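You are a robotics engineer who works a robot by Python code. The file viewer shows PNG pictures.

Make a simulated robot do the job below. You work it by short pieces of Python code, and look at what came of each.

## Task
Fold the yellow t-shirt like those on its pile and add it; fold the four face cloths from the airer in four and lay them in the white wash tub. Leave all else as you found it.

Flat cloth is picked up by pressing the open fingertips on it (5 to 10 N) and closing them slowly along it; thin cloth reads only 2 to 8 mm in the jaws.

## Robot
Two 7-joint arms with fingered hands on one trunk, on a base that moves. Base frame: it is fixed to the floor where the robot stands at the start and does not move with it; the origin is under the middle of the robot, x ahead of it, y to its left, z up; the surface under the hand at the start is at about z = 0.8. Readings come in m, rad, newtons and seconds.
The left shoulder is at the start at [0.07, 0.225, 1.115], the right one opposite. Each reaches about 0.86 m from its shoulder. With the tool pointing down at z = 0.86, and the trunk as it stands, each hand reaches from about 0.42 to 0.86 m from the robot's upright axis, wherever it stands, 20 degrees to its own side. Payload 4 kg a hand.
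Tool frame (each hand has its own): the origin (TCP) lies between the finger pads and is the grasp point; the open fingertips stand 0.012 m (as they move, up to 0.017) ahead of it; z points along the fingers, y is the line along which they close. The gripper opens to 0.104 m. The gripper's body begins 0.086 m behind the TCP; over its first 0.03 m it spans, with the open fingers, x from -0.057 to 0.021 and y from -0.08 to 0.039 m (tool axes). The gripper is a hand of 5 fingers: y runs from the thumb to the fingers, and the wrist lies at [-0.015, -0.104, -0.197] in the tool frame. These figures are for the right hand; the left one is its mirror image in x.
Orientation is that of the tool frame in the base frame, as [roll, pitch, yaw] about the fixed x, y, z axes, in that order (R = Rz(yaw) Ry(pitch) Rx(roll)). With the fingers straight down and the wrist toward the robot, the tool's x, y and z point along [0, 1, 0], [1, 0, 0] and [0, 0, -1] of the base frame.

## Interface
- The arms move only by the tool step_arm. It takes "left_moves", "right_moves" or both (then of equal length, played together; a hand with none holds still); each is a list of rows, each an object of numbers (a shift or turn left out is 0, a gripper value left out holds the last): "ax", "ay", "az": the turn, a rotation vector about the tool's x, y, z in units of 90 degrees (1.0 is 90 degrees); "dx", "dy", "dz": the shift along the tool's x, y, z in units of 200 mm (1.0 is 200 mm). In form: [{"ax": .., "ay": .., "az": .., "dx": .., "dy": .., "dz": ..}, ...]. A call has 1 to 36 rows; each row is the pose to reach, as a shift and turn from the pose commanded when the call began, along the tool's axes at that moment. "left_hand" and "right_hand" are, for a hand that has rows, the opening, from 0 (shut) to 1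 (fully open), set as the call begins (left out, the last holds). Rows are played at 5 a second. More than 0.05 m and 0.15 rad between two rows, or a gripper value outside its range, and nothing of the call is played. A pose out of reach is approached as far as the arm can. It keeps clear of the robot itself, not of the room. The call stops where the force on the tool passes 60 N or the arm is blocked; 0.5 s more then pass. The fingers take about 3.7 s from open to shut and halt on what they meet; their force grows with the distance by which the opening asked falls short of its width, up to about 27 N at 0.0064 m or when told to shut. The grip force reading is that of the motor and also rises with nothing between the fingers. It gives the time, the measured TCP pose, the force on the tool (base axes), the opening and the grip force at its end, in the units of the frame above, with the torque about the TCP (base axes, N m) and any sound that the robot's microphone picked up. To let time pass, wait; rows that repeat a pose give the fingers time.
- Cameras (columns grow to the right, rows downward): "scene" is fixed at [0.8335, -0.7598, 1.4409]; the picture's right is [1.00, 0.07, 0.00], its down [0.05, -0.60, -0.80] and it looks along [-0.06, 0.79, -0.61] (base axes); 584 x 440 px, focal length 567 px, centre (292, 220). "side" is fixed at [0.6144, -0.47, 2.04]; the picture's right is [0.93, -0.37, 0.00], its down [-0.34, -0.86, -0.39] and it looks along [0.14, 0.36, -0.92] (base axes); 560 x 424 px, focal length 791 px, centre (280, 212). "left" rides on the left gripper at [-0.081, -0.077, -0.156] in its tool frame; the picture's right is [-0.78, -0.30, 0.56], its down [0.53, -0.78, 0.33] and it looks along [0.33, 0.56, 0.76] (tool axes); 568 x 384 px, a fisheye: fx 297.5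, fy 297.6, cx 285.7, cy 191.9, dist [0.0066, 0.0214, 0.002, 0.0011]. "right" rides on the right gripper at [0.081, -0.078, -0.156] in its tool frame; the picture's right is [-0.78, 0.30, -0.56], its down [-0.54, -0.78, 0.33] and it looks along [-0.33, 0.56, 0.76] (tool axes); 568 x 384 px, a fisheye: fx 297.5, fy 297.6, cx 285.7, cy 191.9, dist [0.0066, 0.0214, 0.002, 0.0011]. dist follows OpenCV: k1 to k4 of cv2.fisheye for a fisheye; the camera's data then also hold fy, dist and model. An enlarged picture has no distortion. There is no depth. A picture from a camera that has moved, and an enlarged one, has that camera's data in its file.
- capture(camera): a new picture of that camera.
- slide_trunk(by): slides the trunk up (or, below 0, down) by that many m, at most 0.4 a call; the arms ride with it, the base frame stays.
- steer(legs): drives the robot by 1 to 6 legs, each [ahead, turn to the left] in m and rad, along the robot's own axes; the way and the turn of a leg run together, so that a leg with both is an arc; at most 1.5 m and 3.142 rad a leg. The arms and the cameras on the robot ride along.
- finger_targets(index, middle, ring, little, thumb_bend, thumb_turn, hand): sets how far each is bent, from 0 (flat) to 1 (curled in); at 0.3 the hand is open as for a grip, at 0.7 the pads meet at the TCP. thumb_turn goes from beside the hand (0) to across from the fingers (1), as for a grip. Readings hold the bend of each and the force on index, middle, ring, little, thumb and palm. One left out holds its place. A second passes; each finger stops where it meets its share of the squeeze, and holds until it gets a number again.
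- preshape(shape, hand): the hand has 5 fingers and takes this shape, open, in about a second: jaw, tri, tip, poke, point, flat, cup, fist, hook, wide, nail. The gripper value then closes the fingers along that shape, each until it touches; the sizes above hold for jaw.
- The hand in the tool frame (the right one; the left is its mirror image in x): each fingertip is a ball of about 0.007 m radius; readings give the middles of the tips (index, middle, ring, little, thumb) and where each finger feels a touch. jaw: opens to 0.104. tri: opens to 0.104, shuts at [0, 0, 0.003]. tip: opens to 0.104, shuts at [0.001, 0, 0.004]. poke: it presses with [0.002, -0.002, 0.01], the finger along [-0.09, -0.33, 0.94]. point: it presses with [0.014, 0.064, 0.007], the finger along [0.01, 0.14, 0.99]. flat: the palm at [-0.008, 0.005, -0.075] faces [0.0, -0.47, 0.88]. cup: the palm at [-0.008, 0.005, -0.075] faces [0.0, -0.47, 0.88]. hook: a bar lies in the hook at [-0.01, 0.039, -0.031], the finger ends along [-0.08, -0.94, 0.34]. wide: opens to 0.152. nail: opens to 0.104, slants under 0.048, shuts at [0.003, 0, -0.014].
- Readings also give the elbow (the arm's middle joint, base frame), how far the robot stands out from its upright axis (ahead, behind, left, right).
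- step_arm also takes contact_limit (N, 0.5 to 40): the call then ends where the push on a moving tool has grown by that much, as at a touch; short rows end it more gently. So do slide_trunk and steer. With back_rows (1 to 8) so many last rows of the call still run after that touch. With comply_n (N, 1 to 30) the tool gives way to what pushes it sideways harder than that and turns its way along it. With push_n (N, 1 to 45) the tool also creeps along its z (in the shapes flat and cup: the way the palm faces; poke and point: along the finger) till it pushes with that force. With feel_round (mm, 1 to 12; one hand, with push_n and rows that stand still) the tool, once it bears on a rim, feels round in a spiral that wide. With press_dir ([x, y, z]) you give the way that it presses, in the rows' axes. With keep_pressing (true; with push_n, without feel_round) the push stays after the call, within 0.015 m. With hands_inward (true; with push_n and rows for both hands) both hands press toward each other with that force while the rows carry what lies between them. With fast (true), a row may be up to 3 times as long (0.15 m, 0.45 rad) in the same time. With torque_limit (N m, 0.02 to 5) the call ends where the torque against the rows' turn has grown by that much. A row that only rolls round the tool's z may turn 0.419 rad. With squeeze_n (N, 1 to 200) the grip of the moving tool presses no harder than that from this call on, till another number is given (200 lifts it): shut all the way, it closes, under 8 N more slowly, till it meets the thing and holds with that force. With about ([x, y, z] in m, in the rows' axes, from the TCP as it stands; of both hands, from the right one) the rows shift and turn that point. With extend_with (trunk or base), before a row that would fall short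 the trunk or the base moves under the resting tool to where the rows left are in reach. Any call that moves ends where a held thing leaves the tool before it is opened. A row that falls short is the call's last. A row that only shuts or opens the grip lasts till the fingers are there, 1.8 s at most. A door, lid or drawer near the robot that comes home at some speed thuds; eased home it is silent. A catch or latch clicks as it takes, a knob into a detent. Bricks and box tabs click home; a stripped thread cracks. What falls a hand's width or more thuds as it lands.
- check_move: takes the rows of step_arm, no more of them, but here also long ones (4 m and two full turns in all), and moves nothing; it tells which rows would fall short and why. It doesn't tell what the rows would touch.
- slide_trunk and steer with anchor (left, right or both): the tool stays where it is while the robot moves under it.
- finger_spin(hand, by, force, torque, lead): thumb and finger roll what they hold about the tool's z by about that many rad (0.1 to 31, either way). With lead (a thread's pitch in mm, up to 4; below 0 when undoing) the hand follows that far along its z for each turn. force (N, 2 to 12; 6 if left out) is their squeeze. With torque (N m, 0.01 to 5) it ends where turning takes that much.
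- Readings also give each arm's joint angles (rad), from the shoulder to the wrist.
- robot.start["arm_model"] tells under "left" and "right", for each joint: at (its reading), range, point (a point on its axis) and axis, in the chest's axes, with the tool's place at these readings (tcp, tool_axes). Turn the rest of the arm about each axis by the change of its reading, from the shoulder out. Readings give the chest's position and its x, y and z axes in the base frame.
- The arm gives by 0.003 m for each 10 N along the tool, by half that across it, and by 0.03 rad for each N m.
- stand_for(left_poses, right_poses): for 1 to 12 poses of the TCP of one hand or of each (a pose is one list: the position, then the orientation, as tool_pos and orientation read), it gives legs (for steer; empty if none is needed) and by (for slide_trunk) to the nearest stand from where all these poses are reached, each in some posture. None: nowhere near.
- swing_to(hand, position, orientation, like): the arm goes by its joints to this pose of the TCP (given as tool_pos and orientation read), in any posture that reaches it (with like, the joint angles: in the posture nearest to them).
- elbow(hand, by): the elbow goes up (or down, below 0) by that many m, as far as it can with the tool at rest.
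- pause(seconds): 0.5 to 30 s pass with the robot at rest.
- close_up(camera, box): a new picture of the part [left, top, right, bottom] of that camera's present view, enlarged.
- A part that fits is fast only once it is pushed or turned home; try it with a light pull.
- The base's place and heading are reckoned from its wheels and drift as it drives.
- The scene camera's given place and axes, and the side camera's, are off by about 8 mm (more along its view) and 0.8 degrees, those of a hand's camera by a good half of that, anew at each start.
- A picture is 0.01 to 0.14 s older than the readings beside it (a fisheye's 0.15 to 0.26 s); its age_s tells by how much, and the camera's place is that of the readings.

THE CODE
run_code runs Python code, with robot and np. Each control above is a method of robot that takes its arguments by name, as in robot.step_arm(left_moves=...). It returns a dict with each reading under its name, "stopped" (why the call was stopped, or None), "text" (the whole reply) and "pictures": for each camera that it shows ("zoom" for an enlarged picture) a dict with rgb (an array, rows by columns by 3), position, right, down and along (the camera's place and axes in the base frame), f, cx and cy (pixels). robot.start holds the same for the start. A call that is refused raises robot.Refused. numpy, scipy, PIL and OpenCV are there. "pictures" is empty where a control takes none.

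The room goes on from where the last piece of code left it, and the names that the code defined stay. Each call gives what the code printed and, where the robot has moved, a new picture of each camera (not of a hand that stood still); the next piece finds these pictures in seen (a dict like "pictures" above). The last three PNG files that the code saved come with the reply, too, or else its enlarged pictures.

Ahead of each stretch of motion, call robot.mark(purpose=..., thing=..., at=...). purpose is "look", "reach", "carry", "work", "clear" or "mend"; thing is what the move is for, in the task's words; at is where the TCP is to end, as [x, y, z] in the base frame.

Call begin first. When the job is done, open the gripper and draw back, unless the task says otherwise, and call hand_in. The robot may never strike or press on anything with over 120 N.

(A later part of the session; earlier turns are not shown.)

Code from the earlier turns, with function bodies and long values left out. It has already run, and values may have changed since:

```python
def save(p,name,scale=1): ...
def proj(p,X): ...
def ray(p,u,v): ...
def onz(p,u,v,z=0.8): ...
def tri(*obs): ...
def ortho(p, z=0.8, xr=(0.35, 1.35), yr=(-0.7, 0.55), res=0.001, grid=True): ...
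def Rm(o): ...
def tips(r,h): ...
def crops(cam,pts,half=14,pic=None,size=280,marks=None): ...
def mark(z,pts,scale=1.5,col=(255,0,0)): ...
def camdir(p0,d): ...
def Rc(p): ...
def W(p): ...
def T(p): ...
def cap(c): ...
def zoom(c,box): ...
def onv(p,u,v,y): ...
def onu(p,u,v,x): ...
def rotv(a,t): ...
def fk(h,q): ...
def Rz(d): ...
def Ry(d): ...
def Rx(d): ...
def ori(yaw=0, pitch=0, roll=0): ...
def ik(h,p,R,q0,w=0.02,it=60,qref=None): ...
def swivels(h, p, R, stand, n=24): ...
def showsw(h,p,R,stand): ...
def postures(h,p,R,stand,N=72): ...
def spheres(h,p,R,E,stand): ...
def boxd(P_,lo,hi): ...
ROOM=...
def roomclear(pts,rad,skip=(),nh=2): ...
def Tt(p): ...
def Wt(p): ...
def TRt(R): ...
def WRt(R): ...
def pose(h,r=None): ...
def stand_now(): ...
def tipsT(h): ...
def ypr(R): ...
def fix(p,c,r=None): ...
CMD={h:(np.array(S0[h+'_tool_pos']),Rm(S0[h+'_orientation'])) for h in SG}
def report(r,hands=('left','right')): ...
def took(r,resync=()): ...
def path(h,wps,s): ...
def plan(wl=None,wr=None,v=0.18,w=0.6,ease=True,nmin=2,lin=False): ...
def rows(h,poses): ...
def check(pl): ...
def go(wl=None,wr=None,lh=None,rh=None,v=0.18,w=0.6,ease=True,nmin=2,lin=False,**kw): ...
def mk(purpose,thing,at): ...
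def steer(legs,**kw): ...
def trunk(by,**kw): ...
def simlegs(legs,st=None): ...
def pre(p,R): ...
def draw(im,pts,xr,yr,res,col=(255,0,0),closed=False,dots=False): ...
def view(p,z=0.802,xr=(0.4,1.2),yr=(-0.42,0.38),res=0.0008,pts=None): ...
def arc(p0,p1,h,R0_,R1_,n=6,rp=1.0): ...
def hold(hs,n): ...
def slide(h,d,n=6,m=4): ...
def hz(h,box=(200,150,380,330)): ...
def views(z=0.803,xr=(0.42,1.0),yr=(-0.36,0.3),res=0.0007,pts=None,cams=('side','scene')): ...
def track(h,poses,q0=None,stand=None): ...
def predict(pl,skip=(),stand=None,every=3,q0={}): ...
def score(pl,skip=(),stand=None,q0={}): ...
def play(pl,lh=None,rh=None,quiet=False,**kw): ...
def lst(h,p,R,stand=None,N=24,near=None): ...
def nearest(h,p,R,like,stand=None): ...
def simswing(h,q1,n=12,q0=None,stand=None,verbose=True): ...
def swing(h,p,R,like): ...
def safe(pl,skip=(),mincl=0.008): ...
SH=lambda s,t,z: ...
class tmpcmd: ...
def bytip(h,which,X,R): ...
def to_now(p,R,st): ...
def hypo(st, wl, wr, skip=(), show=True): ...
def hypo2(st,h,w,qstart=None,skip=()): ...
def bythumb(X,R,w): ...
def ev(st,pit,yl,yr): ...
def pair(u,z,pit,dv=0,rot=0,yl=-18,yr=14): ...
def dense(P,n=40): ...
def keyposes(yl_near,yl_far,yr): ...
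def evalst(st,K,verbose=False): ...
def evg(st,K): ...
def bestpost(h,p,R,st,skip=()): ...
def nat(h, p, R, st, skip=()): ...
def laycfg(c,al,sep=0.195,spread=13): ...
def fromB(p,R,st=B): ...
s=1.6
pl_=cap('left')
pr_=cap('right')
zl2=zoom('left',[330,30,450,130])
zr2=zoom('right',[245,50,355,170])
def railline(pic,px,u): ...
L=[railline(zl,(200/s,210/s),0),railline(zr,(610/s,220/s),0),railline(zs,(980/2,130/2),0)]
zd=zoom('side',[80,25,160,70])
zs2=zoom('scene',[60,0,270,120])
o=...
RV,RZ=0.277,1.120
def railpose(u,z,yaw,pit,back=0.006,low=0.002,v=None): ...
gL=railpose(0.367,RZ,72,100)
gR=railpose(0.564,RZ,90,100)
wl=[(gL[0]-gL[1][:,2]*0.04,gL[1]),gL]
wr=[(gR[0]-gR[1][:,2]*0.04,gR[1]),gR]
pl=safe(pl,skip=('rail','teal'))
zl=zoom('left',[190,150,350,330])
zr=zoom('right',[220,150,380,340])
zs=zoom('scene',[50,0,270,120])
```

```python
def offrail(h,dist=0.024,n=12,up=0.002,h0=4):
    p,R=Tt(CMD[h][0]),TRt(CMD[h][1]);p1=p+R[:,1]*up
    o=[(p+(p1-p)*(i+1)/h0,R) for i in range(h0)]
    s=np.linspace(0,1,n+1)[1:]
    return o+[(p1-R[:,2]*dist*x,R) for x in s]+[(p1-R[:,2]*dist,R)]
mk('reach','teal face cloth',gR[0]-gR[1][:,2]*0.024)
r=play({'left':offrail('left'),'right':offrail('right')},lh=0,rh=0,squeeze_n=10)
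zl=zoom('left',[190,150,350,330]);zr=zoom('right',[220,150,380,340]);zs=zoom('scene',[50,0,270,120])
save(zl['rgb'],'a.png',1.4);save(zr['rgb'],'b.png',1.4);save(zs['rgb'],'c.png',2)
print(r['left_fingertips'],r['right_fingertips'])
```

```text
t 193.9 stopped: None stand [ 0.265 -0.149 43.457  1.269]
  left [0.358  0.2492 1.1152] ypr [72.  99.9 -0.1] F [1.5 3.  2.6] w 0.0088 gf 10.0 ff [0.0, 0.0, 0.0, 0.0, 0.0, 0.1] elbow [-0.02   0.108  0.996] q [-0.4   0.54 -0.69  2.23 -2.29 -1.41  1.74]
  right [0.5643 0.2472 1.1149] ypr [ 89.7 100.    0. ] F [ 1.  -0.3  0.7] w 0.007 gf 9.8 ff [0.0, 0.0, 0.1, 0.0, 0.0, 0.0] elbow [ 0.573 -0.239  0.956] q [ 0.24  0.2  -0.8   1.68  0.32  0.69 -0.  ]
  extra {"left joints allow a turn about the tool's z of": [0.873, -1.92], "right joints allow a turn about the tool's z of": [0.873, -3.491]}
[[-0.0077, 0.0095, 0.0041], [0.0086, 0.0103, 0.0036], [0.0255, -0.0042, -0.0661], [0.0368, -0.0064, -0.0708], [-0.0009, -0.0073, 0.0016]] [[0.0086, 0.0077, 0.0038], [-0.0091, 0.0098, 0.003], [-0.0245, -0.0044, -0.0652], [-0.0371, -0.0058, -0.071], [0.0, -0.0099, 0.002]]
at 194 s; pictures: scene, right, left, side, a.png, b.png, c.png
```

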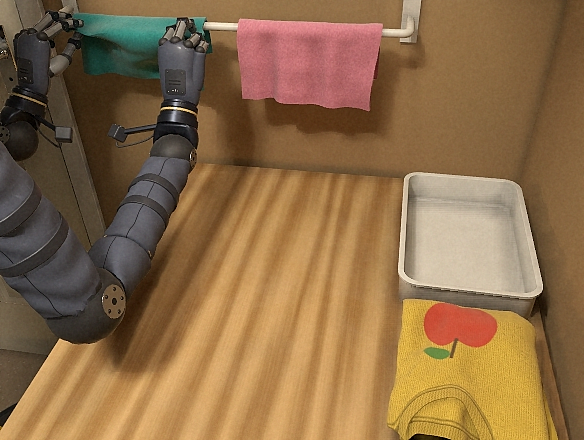

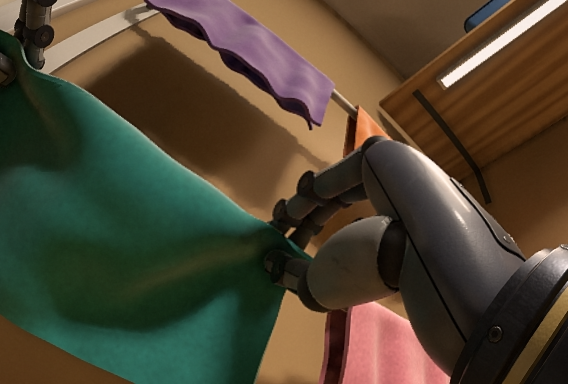

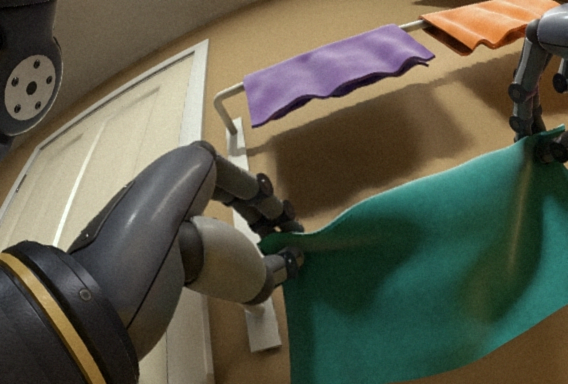

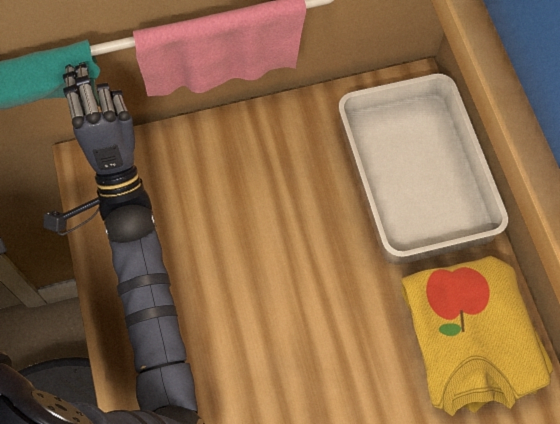

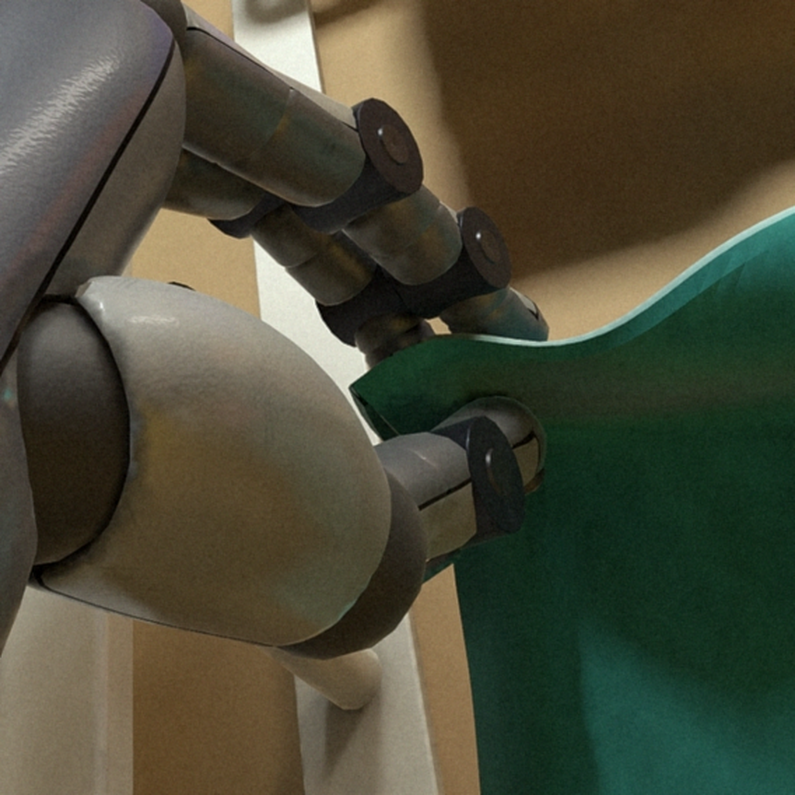

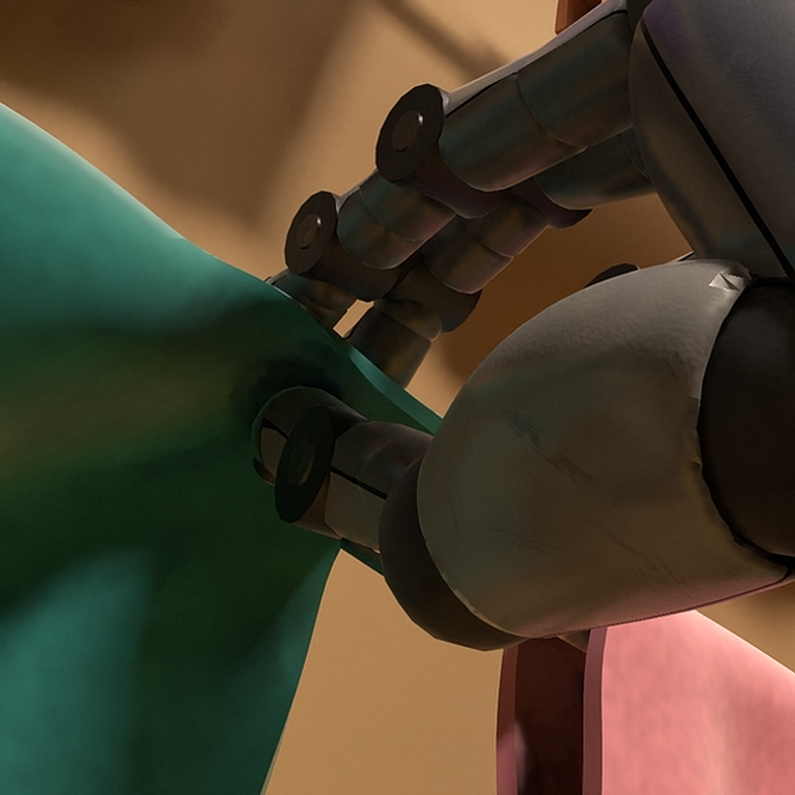

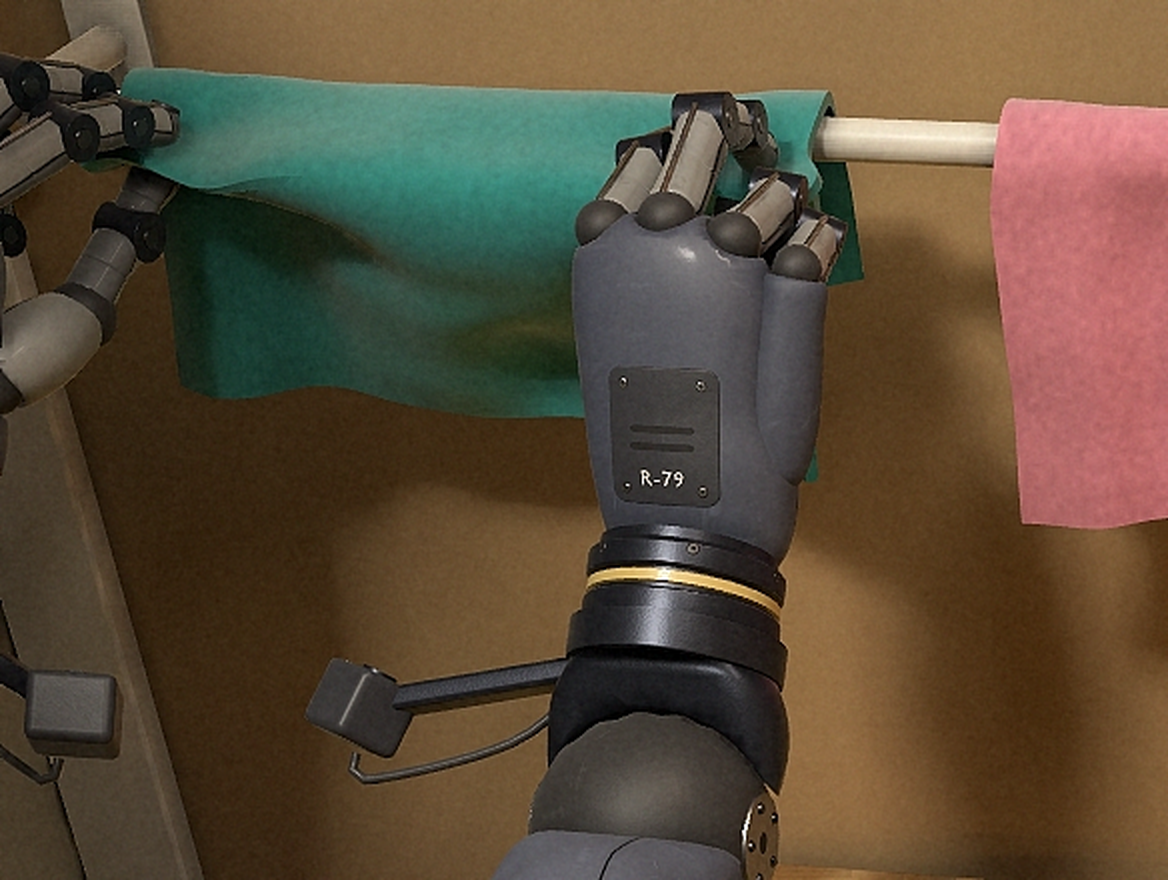

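```python
def two(c,al,pit,sep=0.2,yl=-14,yr=4):
    ax=Rz(al)@np.array([1,0,0]);c=np.array(c,float)
    return (c-ax*sep/2,ori(90+al+yl,pit)),(c+ax*sep/2,ori(90+al+yr,pit))
def go2(S,v=0.15,w=0.6,skip=(),mincl=0.008,dry=False,**kw):
    pl=plan([a for a,b in S],[b for a,b in S],v=v,w=w)
    g=min(np.linalg.norm(p+R@np.array([0.081,-0.078,-0.156])-p2-R2@np.array([-0.081,-0.077,-0.156])) for (p,R),(p2,R2) in zip(pl['right'],pl['left']))
    sp=[np.linalg.norm(p-p2) for (p,R),(p2,R2) in zip(pl['right'],pl['left'])]
    print('rows',len(sp),'camgap %.3f sep %.3f..%.3f'%(g,min(sp),max(sp)))
    if dry: predict(pl,skip=skip,every=3);print(robot.check_move(left_moves=rows('left',pl['left'][:36]),right_moves=rows('right',pl['right'][:36]))['text'].split('\n')[0]);return
    return play(safe(pl,skip=skip,mincl=mincl),**kw)
S=[two((0.485,0.19,1.105),-3,93,0.203,-17,1),two((0.55,0.135,1.06),-14,80,0.201,-15,2),two((0.68,0.11,1.0),-35,64),two((0.80,0.085,0.955),-55,55)]
go2(S,skip=('teal','rail'),dry=True)
```

```text
rows 19 camgap 0.092 sep 0.199..0.206
left 2 [0.377 0.204 1.108] elbow [-0.01  0.07  0.99] q [-0.43  0.43 -0.81  2.24 -2.34 -1.36  1.66] err 0.0 0.0 (0.139, 'handle5')
left 5 [0.427 0.164 1.076] elbow [0.02 0.04 0.97] q [-0.43  0.29 -0.92  2.19 -2.27 -1.25  1.61] err 0.0 0.0 (0.163, 'handle3')
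left 8 [0.498 0.161 1.039] elbow [0.05 0.03 0.96] q [-0.35  0.21 -0.89  2.12 -2.06 -1.04  1.59] err 0.0 0.0 (0.165, 'handle3')
left 11 [0.582 0.167 1.006] elbow [0.1  0.04 0.94] q [-0.22  0.11 -0.81  2.02 -1.76 -0.77  1.48] err 0.0 0.0 (0.142, 'pink15')
left 14 [0.664 0.167 0.978] elbow [0.16 0.06 0.94] q [-0.06  0.03 -0.75  1.85 -1.45 -0.54  1.34] err 0.0 0.0 (0.085, 'pink15')
left 17 [0.737 0.167 0.957] elbow [0.22 0.1  0.95] q [ 0.15 -0.   -0.75  1.64 -1.13 -0.41  1.19] err 0.0 0.0 (0.063, 'pink15')
left 18 [0.743 0.167 0.955] elbow [0.22 0.1  0.95] q [ 0.17 -0.   -0.75  1.62 -1.11 -0.4   1.18] err 0.0 0.0 (0.062, 'pink15')
right 2 [0.58  0.197 1.108] elbow [ 0.58 -0.3   0.96] q [ 0.12  0.35 -0.73  1.88  0.36  0.57 -0.01] err 0.0 0.0 (0.05, 'counter5')
right 5 [0.626 0.13  1.076] elbow [ 0.56 -0.38  0.98] q [-0.11  0.5  -0.55  2.07  0.43  0.43 -0.07] err 0.0 0.0 (0.013, 'counter5')
right 8 [0.685 0.088 1.039] elbow [ 0.54 -0.42  0.98] q [-0.27  0.52 -0.34  2.11  0.49  0.3  -0.12] err 0.0 0.0 (0.027, 'counter5')
right 11 [0.75  0.058 1.006] elbow [ 0.5  -0.41  0.98] q [-0.33  0.42 -0.14  2.1   0.53  0.12 -0.18] err 0.0 0.0 (0.033, 'counter6')
right 14 [0.808 0.029 0.978] elbow [ 0.47 -0.38  0.96] q [-0.32  0.26  0.02  2.05  0.5  -0.03 -0.23] err 0.0 0.0 (0.047, 'counter6')
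right 17 [0.854 0.005 0.957] elbow [ 0.45 -0.33  0.95] q [-0.26  0.1   0.16  2.    0.42 -0.14 -0.28] err 0.0 0.0 (0.076, 'counter6')
right 18 [0.857 0.003 0.955] elbow [ 0.45 -0.33  0.95] q [-0.25  0.08  0.17  1.99  0.41 -0.15 -0.28] err 0.0 0.0 (0.079, 'counter6')
every row is in reach
at 195 s; pictures: scene, side
```

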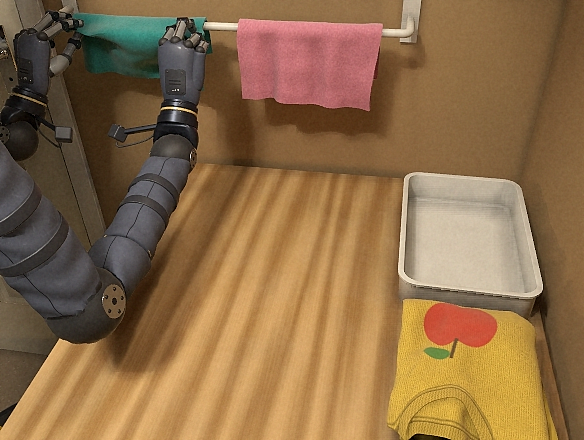

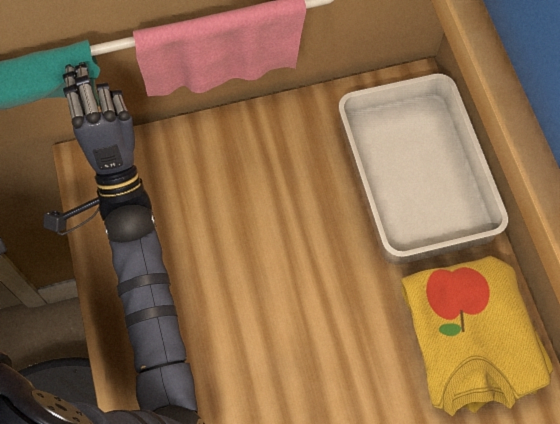

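```python
for S in ([two((0.485,0.195,1.115),-3,90,0.203,-17,-6),two((0.55,0.15,1.09),-12,72,0.201,-18,-10),two((0.68,0.125,1.03),-32,60,0.2,-15,-5),two((0.80,0.085,0.955),-55,55)],
          [two((0.485,0.195,1.115),-3,85,0.203,-17,0),two((0.55,0.155,1.09),-10,65,0.201,-15,0),two((0.68,0.13,1.03),-30,55,0.2,-14,0),two((0.80,0.085,0.955),-55,55)],
          [two((0.48,0.195,1.11),-3,95,0.203,-20,-10),two((0.54,0.15,1.07),-10,85,0.201,-25,-18),two((0.68,0.125,1.01),-30,68,0.2,-20,-12),two((0.80,0.085,0.955),-55,55)]):
    pl=plan([a for a,b in S],[b for a,b in S],v=0.15,w=0.6);predict({'right':pl['right']},skip=('teal','rail'),every=2);print(score(pl,skip=('teal','rail')))
```

```text
right 1 [0.571 0.224 1.115] elbow [ 0.56 -0.27  0.95] q [ 0.15  0.24 -0.75  1.82  0.34  0.57 -0.06] err 0.0 0.0 (0.075, 'counter5')
right 3 [0.596 0.176 1.113] elbow [ 0.52 -0.32  0.95] q [-0.07  0.28 -0.58  2.09  0.38  0.29 -0.19] err 0.0 0.0 (0.035, 'counter5')
right 5 [0.634 0.139 1.097] elbow [ 0.48 -0.35  0.95] q [-0.22  0.23 -0.39  2.24  0.39  0.03 -0.26] err 0.0 0.0 (0.051, 'counter5')
right 7 [0.676 0.113 1.077] elbow [ 0.46 -0.35  0.95] q [-0.28  0.18 -0.25  2.28  0.39 -0.11 -0.26] err 0.0 0.0 (0.069, 'counter5')
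right 9 [0.722 0.093 1.055] elbow [ 0.45 -0.35  0.95] q [-0.28  0.16 -0.14  2.25  0.39 -0.18 -0.25] err 0.0 0.0 (0.074, 'counter5')
right 11 [0.763 0.073 1.031] elbow [ 0.45 -0.34  0.95] q [-0.27  0.12 -0.04  2.21  0.37 -0.24 -0.24] err 0.0 0.0 (0.079, 'counter5')
right 13 [0.799 0.05  1.006] elbow [ 0.45 -0.34  0.95] q [-0.27  0.12  0.04  2.14  0.37 -0.21 -0.23] err 0.0 0.0 (0.079, 'counter5')
right 15 [0.832 0.026 0.98 ] elbow [ 0.45 -0.34  0.95] q [-0.26  0.11  0.11  2.06  0.37 -0.18 -0.22] err 0.0 0.0 (0.078, 'counter6')
right 17 [0.855 0.006 0.958] elbow [ 0.45 -0.33  0.95] q [-0.26  0.09  0.16  2.    0.36 -0.15 -0.23] err 0.0 0.0 (0.077, 'counter6')
right 18 [0.857 0.003 0.955] elbow [ 0.45 -0.33  0.95] q [-0.25  0.09  0.16  1.99  0.36 -0.15 -0.23] err 0.0 0.0 (0.077, 'counter6')
{'left': ((0.062, 'pink15'), 'err 0.000', 'dq 0.12', 'lim 0.17', array([0.22, 0.09, 0.95]), array([ 0.15, -0.02, -0.72,  1.63, -1.1 , -0.37,  1.14])), 'right': ((0.035, 'counter5'), 'err 0.000', 'dq 0.15', 'lim 0.23', array([ 0.45, -0.33,  0.95]), array([-0.25,  0.09,  0.16,  1.99,  0.36, -0.15, -0.23]))}
right 1 [0.57  0.225 1.115] elbow [ 0.57 -0.27  0.96] q [ 0.17  0.27 -0.76  1.83  0.34  0.54 -0.03] err 0.0 0.0 (0.075, 'counter5')
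right 3 [0.594 0.18  1.114] elbow [ 0.57 -0.33  0.96] q [ 0.03  0.39 -0.61  2.11  0.42  0.19 -0.06] err 0.0 0.0 (0.026, 'counter5')
right 5 [0.634 0.147 1.097] elbow [ 0.56 -0.36  0.97] q [-0.06  0.45 -0.43  2.25  0.46 -0.1  -0.05] err 0.0 0.0 (0.012, 'counter5')
right 7 [0.678 0.122 1.077] elbow [ 0.55 -0.38  0.97] q [-0.13  0.44 -0.29  2.28  0.45 -0.24 -0.03] err 0.0 0.0 (0.01, 'counter5')
right 9 [0.724 0.102 1.054] elbow [ 0.53 -0.38  0.97] q [-0.17  0.4  -0.18  2.25  0.41 -0.29 -0.02] err 0.0 0.0 (0.012, 'counter5')
right 11 [0.766 0.08  1.03 ] elbow [ 0.51 -0.37  0.96] q [-0.2   0.34 -0.08  2.21  0.36 -0.35 -0.02] err 0.0 0.0 (0.02, 'counter5')
right 13 [0.801 0.055 1.006] elbow [ 0.49 -0.36  0.96] q [-0.23  0.27 -0.    2.14  0.3  -0.28 -0.03] err 0.0 0.0 (0.036, 'counter5')
right 15 [0.833 0.029 0.98 ] elbow [ 0.47 -0.35  0.95] q [-0.25  0.19  0.07  2.06  0.25 -0.21 -0.04] err 0.0 0.0 (0.057, 'counter5')
right 17 [0.855 0.006 0.958] elbow [ 0.45 -0.34  0.95] q [-0.26  0.12  0.14  2.    0.22 -0.15 -0.06] err 0.0 0.0 (0.07, 'counter6')
right 18 [0.857 0.003 0.955] elbow [ 0.45 -0.34  0.95] q [-0.26  0.11  0.15  1.99  0.21 -0.14 -0.06] err 0.0 0.0 (0.072, 'counter6')
{'left': ((0.062, 'pink15'), 'err 0.000', 'dq 0.12', 'lim 0.13', array([0.22, 0.08, 0.94]), array([ 0.12, -0.06, -0.67,  1.63, -1.07, -0.32,  1.07])), 'right': ((0.01, 'counter5'), 'err 0.000', 'dq 0.18', 'lim 0.23', array([ 0.45, -0.34,  0.95]), array([-0.26,  0.11,  0.15,  1.99,  0.21, -0.14, -0.06]))}
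right 1 [0.569 0.224 1.114] elbow [ 0.55 -0.27  0.95] q [ 0.14  0.22 -0.74  1.79  0.32  0.62 -0.09] err 0.0 0.0 (0.078, 'counter5')
right 3 [0.59  0.175 1.105] elbow [ 0.5  -0.32  0.94] q [-0.09  0.21 -0.61  1.99  0.33  0.49 -0.26] err 0.0 0.0 (0.051, 'counter5')
right 5 [0.629 0.14  1.076] elbow [ 0.46 -0.34  0.95] q [-0.24  0.19 -0.47  2.05  0.35  0.43 -0.35] err 0.0 0.0 (0.066, 'counter5')
right 7 [0.671 0.115 1.053] elbow [ 0.44 -0.35  0.95] q [-0.31  0.16 -0.34  2.08  0.39  0.34 -0.38] err 0.0 0.0 (0.08, 'counter5')
right 9 [0.719 0.097 1.032] elbow [ 0.44 -0.35  0.95] q [-0.31  0.13 -0.22  2.08  0.43  0.22 -0.39] err 0.0 0.0 (0.087, 'counter5')
right 11 [0.762 0.078 1.012] elbow [ 0.43 -0.34  0.95] q [-0.3   0.08 -0.1   2.07  0.45  0.1  -0.4 ] err 0.0 0.0 (0.096, 'counter5')
right 13 [0.799 0.054 0.992] elbow [ 0.43 -0.33  0.95] q [-0.29  0.07  0.    2.04  0.47  0.01 -0.39] err 0.0 0.0 (0.092, 'counter6')
right 15 [0.831 0.028 0.972] elbow [ 0.44 -0.33  0.95] q [-0.27  0.07  0.1   2.02  0.48 -0.08 -0.38] err 0.0 0.0 (0.087, 'counter6')
right 17 [0.855 0.006 0.957] elbow [ 0.44 -0.33  0.95] q [-0.25  0.07  0.17  1.99  0.48 -0.15 -0.36] err 0.0 0.0 (0.083, 'counter6')
right 18 [0.857 0.003 0.955] elbow [ 0.44 -0.33  0.95] q [-0.25  0.07  0.18  1.99  0.48 -0.16 -0.36] err 0.0 0.0 (0.082, 'counter6')
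{'left': ((0.062, 'pink15'), 'err 0.000', 'dq 0.13', 'lim 0.26', array([0.22, 0.11, 0.95]), array([ 0.18,  0.01, -0.77,  1.62, -1.11, -0.41,  1.2 ])), 'right': ((0.051, 'counter5'), 'err 0.000', 'dq 0.12', 'lim 0.43', array([ 0.44, -0.33,  0.95]), array([-0.25,  0.07,  0.18,  1.99,  0.48, -0.16, -0.36]))}
at 195 s; pictures: none, as the robot has not moved
```

```python
S=[two((0.48,0.195,1.11),-3,95,0.203,-20,-8),two((0.54,0.15,1.07),-10,85,0.201,-24,-16),two((0.68,0.125,1.01),-30,68,0.2,-20,-10),two((0.80,0.085,0.955),-55,57,0.2,-14,0)]
mk('carry','teal face cloth',S[-1][1][0])
r=go2(S,v=0.14,skip=('teal','rail'))
zs=zoom('scene',[220,100,420,330]);save(zs['rgb'],'a.png',1.6)
```

```text
rows 20 camgap 0.080 sep 0.198..0.206
{'left': ((0.063, 'pink15'), 'err 0.000', 'dq 0.09', 'lim 0.26', array([0.22, 0.1 , 0.95]), array([ 0.17,  0.  , -0.76,  1.61, -1.25, -0.38,  1.33])), 'right': ((0.044, 'counter5'), 'err 0.000', 'dq 0.11', 'lim 0.38', array([ 0.42, -0.3 ,  0.94]), array([-0.25, -0.02,  0.19,  1.98,  0.43, -0.1 , -0.4 ]))}
t 199.3 stopped: None stand [ 0.265 -0.149 43.457  1.269]
  left [0.7433 0.1664 0.955 ] ypr [20.9 56.9  0.1] F [-1.9  1.3  2.1] w 0.0083 gf 10.2 ff [0.0, 0.1, 0.0, 0.0, 0.0, 0.1] elbow [0.222 0.131 0.951] q [ 0.24  0.07 -0.86  1.61 -1.22 -0.48  1.39]
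  right [0.8574 0.0029 0.9549] ypr [34.7 56.9  0.2] F [-1.   0.1 -1.5] w 0.005 gf 10.1 ff [0.0, 0.0, 0.0, 0.1, 0.0, 0.0] elbow [ 0.422 -0.302  0.944] q [-0.25 -0.03  0.19  1.98  0.39 -0.1  -0.36]
  extra {"left joints allow a turn about the tool's z of": [2.269, -0.349], "right joints allow a turn about the tool's z of": [0.0, -1.571]}
at 199 s; pictures: scene, right, left, side, a.png
```

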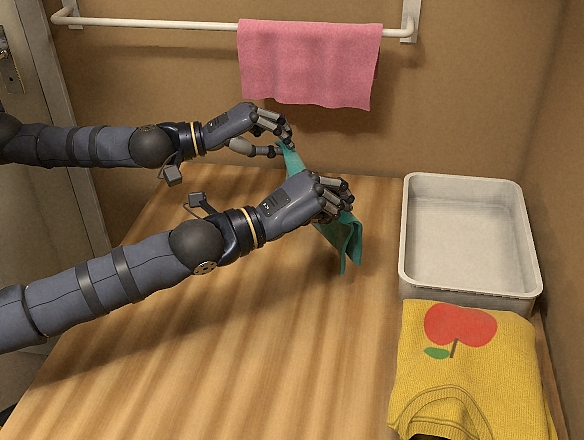

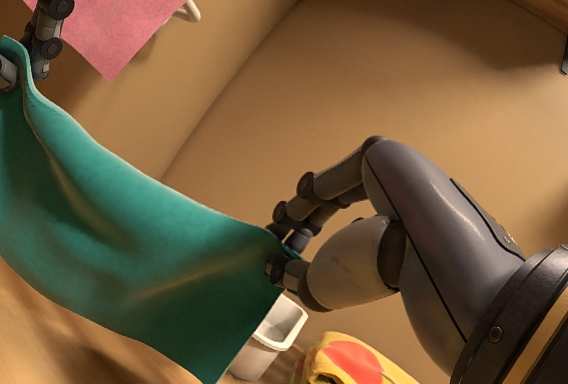

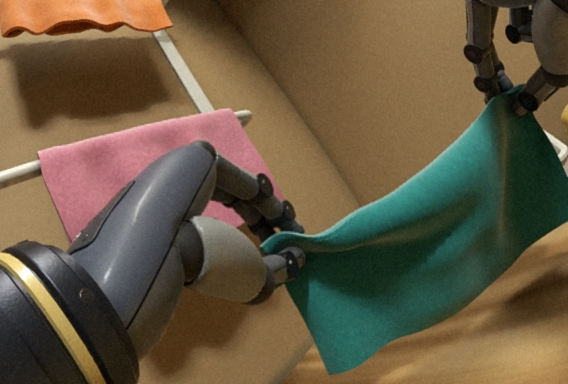

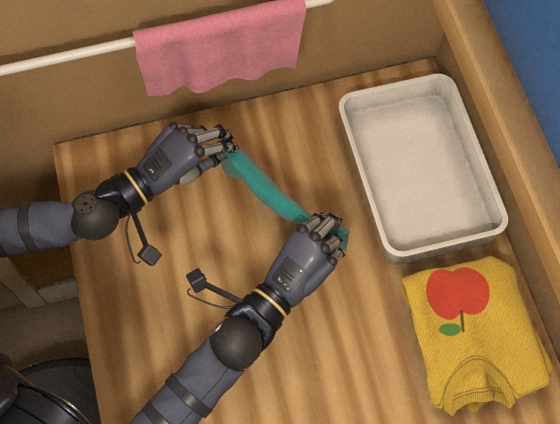

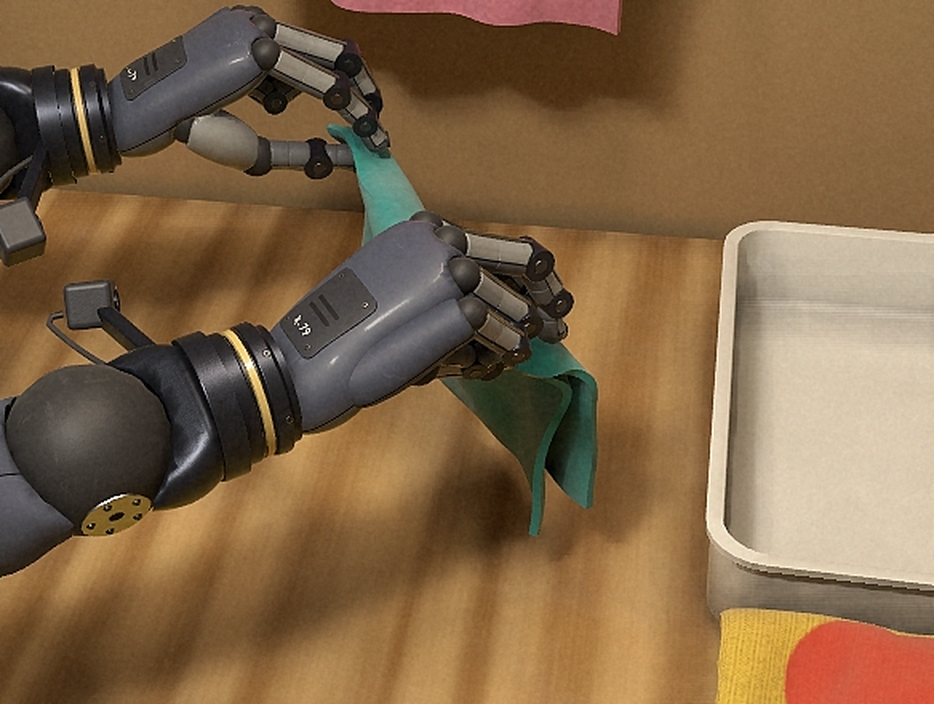

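```python
def laypath(c,al,sep=0.2,yl=-14,yr=0,pit0=57):
    n=Rz(al)@np.array([0,1,0]);c=np.array([c[0],c[1],0.])
    return [two(c-n*d+[0,0,z],al,p,sep,yl,yr) for d,z,p in[(0.012,0.92,pit0-2),(0.05,0.873,51),(0.092,0.835,47),(0.122,0.821,45)]]
S=laypath((0.80,0.085),-55)
mk('work','teal face cloth',S[-1][1][0])
r=go2(S,v=0.10,skip=('teal',),mincl=0.004)
zs=zoom('scene',[150,170,380,360]);save(zs['rgb'],'a.png',1.6)
```

```text
rows 11 camgap 0.081 sep 0.200..0.200
{'left': ((0.038, 'table13'), 'err 0.000', 'dq 0.05', 'lim 0.47', array([0.14, 0.09, 0.94]), array([-0.04,  0.15, -0.93,  1.61, -1.42, -0.54,  1.55])), 'right': ((0.038, 'table13'), 'err 0.000', 'dq 0.05', 'lim 0.38', array([ 0.35, -0.38,  0.98]), array([-0.58,  0.01,  0.11,  1.9 ,  0.42,  0.11, -0.34]))}
t 202.0 stopped: None stand [ 0.265 -0.149 43.457  1.27 ]
  left [0.6429 0.0966 0.8211] ypr [21.1 45.1 -0.1] F [-1.3  0.8  0.3] w 0.0081 gf 10.3 ff [0.0, 0.0, 0.0, 0.1, 0.1, 0.1] elbow [0.137 0.087 0.941] q [-0.04  0.15 -0.94  1.6  -1.43 -0.54  1.56]
  right [ 0.757  -0.0675  0.8211] ypr [35.  45.1  0. ] F [ 0.5 -0.9 -0.8] w 0.001 gf 9.8 ff [0.0, 0.0, 0.1, 0.0, 0.1, 0.0] elbow [ 0.354 -0.379  0.983] q [-0.58  0.01  0.11  1.89  0.4   0.12 -0.33]
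  extra {"left joints allow a turn about the tool's z of": [2.269, -0.698], "right joints allow a turn about the tool's z of": [0.175, -5.236]}
at 202 s; pictures: scene, right, left, side, a.png
```

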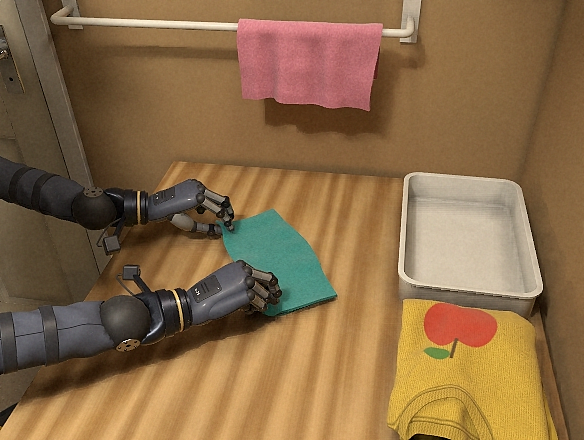

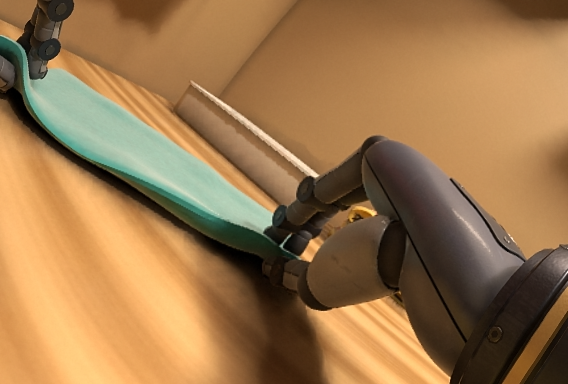

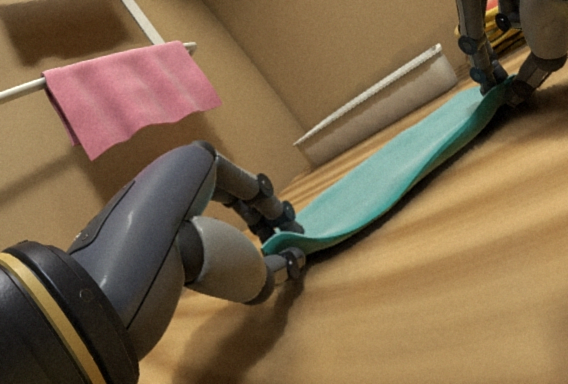

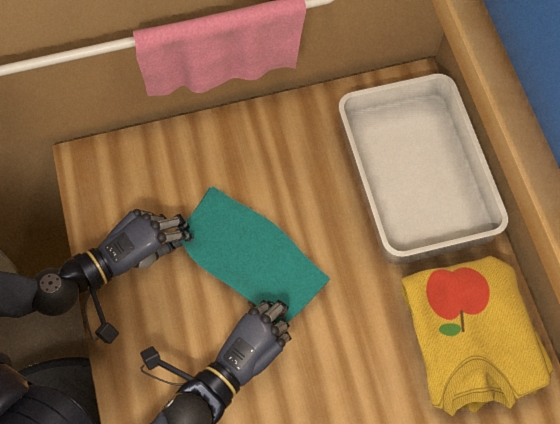

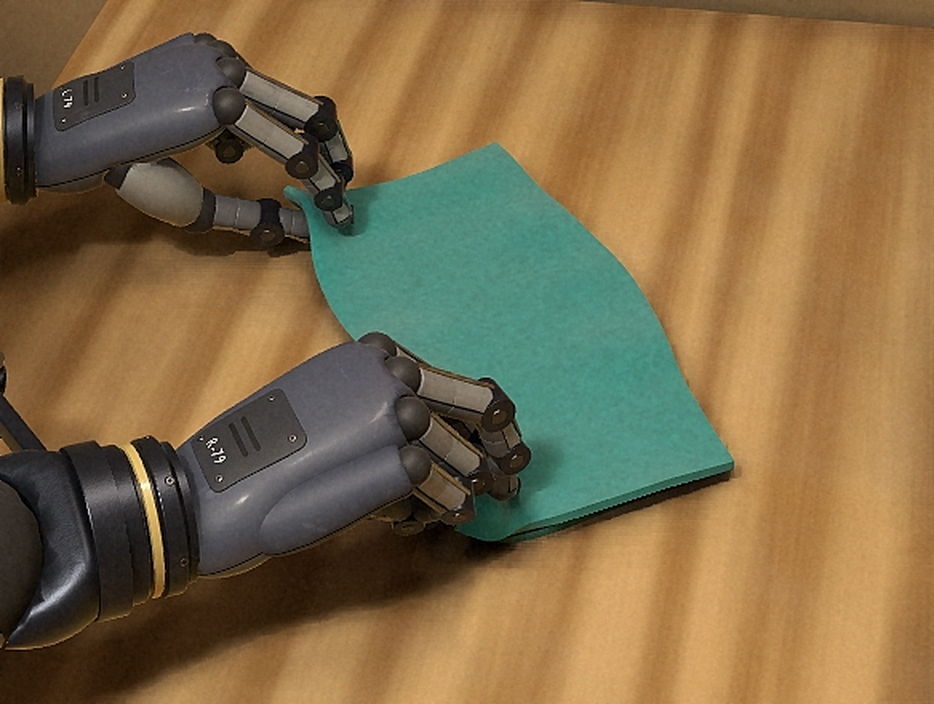

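```python
ROOM.pop('teal',None)
pL,RL_=pose('left');pR,RR_=pose('right')
n=Rz(-55)@np.array([0,1,0])
cG=np.array([0.738,0.043,0.0])
oL=pL+RL_@np.array([0,0.008,0]);oR=pR+RR_@np.array([0,0.010,0])
wr=[(oR-n*0.035+[0,0,0.015],RR_),(oR-n*0.03+[0,0,0.07],ori(55,32)),(cG+[0,-0.02,0.89],ori(100,10)),(cG+[0,0,0.85],ori(125,1))]
wl=[(oL-n*0.035+[0,0,0.015],RL_),(oL-n*0.05+[0,0,0.07],ori(25,52)),([0.60,0.15,1.02],ori(42,78)),([0.625,0.185,1.095],ori(55,95))]
with tmpcmd({'left':(oL,RL_),'right':(oR,RR_)}): pl=plan(wl,wr,v=0.16,w=0.65)
predict(pl,every=3)
qe=track('right',pl['right'])[-1][0]
with tmpcmd({'right':(cG+[0,0,0.812],ori(125,1))}): p2=plan(None,[(cG+[0,0,0.95],ori(120,3)),([0.9,0.04,1.02],ori(65,22)),([1.09,0.05,1.0],ori(20,35)),([1.1,0.05,0.93],ori(18,38)),([1.0,0.05,0.825],ori(18,28))],v=0.18,w=0.65)
predict(p2,every=3,q0={'right':qe})
print(robot.check_move(left_moves=rows('left',pl['left']),right_moves=rows('right',pl['right']))['text'].split('\n')[0])
```

```text
left 2 [0.615 0.076 0.851] elbow [0.11 0.07 0.94] q [-0.13  0.18 -0.96  1.76 -1.42 -0.59  1.47] err 0.0 0.0 (0.064, 'table13')
left 5 [0.606 0.071 0.904] elbow [0.1  0.06 0.94] q [-0.17  0.17 -0.99  1.85 -1.59 -0.69  1.52] err 0.0 0.0 (0.099, 'table13')
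left 8 [0.602 0.102 0.958] elbow [0.11 0.07 0.94] q [-0.13  0.18 -1.01  1.86 -1.81 -0.84  1.65] err 0.0 0.0 (0.108, 'table12')
left 11 [0.6   0.147 1.015] elbow [0.13 0.09 0.94] q [-0.06  0.18 -0.98  1.87 -1.95 -0.97  1.72] err 0.0 0.0 (0.115, 'table12')
left 14 [0.617 0.178 1.077] elbow [0.18 0.1  0.94] q [ 0.08  0.08 -0.95  1.74 -2.13 -1.12  1.73] err 0.0 0.0 (0.112, 'rail15')
left 16 [0.625 0.185 1.095] elbow [0.2  0.1  0.94] q [ 0.13  0.04 -0.94  1.69 -2.17 -1.16  1.73] err 0.0 0.0 (0.107, 'rail15')
right 2 [ 0.735 -0.083  0.854] elbow [ 0.34 -0.41  1.  ] q [-0.69  0.06  0.12  2.08  0.42 -0.   -0.31] err 0.0 0.0 (0.075, 'table14')
right 5 [ 0.738 -0.079  0.898] elbow [ 0.46 -0.49  1.03] q [-0.68  0.48  0.17  2.25  0.64 -0.4  -0.18] err 0.0 0.0 (0.072, 'counter8')
right 8 [ 0.738 -0.032  0.896] elbow [ 0.6  -0.49  1.06] q [-0.37  0.87 -0.08  2.16  0.9  -0.56 -0.23] err 0.0 0.0 (0.054, 'scoop5')
right 11 [0.738 0.021 0.891] elbow [ 0.68 -0.41  1.07] q [ 0.17  0.91 -0.47  1.95  1.26 -0.84 -0.52] err 0.0 0.0 (0.076, 'scoop5')
right 14 [0.738 0.04  0.862] elbow [ 0.71 -0.35  1.06] q [ 0.43  0.79 -0.65  1.7   1.39 -1.12 -0.9 ] err 0.0 0.0 (0.1, 'counter5')
right 16 [0.738 0.043 0.85 ] elbow [ 0.71 -0.33  1.05] q [ 0.48  0.75 -0.69  1.63  1.4  -1.18 -1.  ] err 0.0 0.0 (0.095, 'table15')
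right 2 [0.738 0.043 0.886] elbow [ 0.72 -0.34  1.06] q [ 0.5   0.79 -0.66  1.72  1.42 -1.21 -0.9 ] err 0.0 0.0 (0.11, 'counter5')
right 5 [0.74  0.043 0.96 ] elbow [ 0.73 -0.35  1.09] q [ 0.52  0.87 -0.57  1.89  1.44 -1.21 -0.66] err 0.0 0.0 (0.126, 'scoop5')
right 8 [0.784 0.042 0.996] elbow [ 0.72 -0.39  1.1 ] q [ 0.42  0.96 -0.43  1.97  1.32 -1.02 -0.37] err 0.0 0.0 (0.114, 'scoop5')
right 11 [0.859 0.04  1.017] elbow [ 0.72 -0.4   1.1 ] q [ 0.37  0.97 -0.32  1.92  1.13 -0.88 -0.11] err 0.0 0.0 (0.108, 'scoop5')
right 14 [0.938 0.041 1.019] elbow [ 0.71 -0.38  1.07] q [ 0.36  0.85 -0.26  1.82  0.75 -0.83  0.2 ] err 0.0 0.0 (0.1, 'scoop5')
right 17 [1.041 0.047 1.012] elbow [ 0.71 -0.3   1.04] q [ 0.48  0.63 -0.21  1.55  0.3  -0.79  0.39] err 0.0 0.0 (0.104, 'back15')
right 20 [1.094 0.05  0.987] elbow [ 0.68 -0.23  1.02] q [ 0.55  0.39 -0.1   1.32 -0.23 -0.7   0.64] err 0.0 0.0 (0.065, 'back15')
right 23 [1.086 0.05  0.888] elbow [ 0.66 -0.21  1.  ] q [ 0.5   0.28 -0.04  1.1  -0.49 -0.5   0.81] err 0.0 0.0 (0.059, 'tub14')
right 26 [1.008 0.05  0.829] elbow [ 0.6  -0.23  0.97] q [ 0.32  0.2  -0.04  1.26 -0.52 -0.6   0.82] err 0.0 0.0 (0.005, 'tub15')
right 27 [1.    0.05  0.825] elbow [ 0.6  -0.23  0.97] q [ 0.31  0.19 -0.05  1.28 -0.52 -0.61  0.82] err 0.0 0.0 (0.002, 'tub15')
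every row is in reach
at 202 s; pictures: scene, side
```

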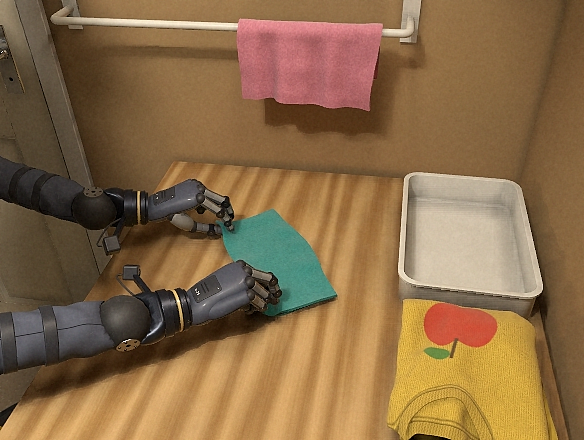

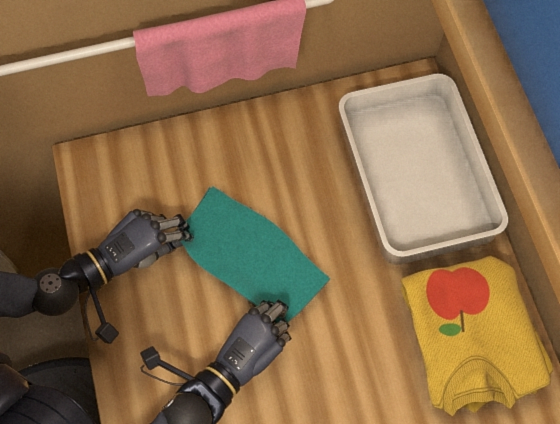

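```python
def release2(rh=0.29,lh=0.25):
    pL,RL_=pose('left');pR,RR_=pose('right')
    return play({'left':slide('left',RL_@np.array([0,0.008,0]),4,0),'right':slide('right',RR_@np.array([0,0.010,0]),4,0)},lh=lh,rh=rh,quiet=True)
mk('clear','teal face cloth',oR-n*0.035+[0,0,0.015])
r=release2()
wr=[(oR-n*0.032+[0,0,0.015],ori(35,41)),(oR-n*0.03+[0,0,0.07],ori(45,24)),(cG+[0,-0.02,0.89],ori(98,8)),(cG+[0,0,0.85],ori(125,1))]
wl=[(oL-n*0.035+[0,0,0.015],RL_),(oL-n*0.05+[0,0,0.07],ori(25,52)),([0.60,0.15,1.02],ori(42,78)),([0.625,0.185,1.095],ori(55,95))]
pl=safe(plan(wl,wr,v=0.16,w=0.65))
mk('reach','teal face cloth',cG+[0,0,0.813])
r=play(pl)
zs=zoom('scene',[190,190,370,340]);zd=zoom('side',[160,160,360,350]);zr=zoom('right',[120,150,420,384])
save(np.hstack([view(zs,0.808,(0.58,0.9),(-0.12,0.2),0.0005,[cG]),view(zd,0.808,(0.58,0.9),(-0.12,0.2),0.0005,[cG])]),'a.png',1);save(zr['rgb'],'b.png',1.5)
```

```text
{'left': ((0.045, 'table13'), 'err 0.000', 'dq 0.08', 'lim 0.44', array([0.2 , 0.1 , 0.94]), array([ 0.13,  0.04, -0.94,  1.69, -2.17, -1.16,  1.73])), 'right': ((0.023, 'counter5'), 'err 0.000', 'dq 0.29', 'lim 0.17', array([ 0.67, -0.31,  1.01]), array([ 0.34,  0.57, -0.39,  1.63,  1.22, -1.4 , -1.05]))}
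t 207.4 stopped: None stand [ 0.265 -0.149 43.457  1.27 ]
  left [0.6257 0.1844 1.0952] ypr [55.1 94.8 -0.2] F [0.2 1.4 3.3] w 0.0259 gf 0.1 ff [0.0, 0.0, 0.1, 0.0, 0.0, 0.0] elbow [0.204 0.103 0.944] q [ 0.14  0.05 -0.96  1.69 -2.15 -1.18  1.72]
  right [0.7382 0.043  0.8497] ypr [125.3   1.1   0. ] F [ 0.5 -0.6  0.6] w 0.0314 gf 0.0 ff [0.1, 0.0, 0.0, 0.1, 0.0, 0.0] elbow [ 0.691 -0.322  1.03 ] q [ 0.4   0.66 -0.53  1.63  1.31 -1.3  -1.03]
  extra {"left joints allow a turn about the tool's z of": [0.873, -0.524], "right joints allow a turn about the tool's z of": [2.618, -2.443]}
at 207 s; pictures: scene, right, left, side, a.png, b.png
```

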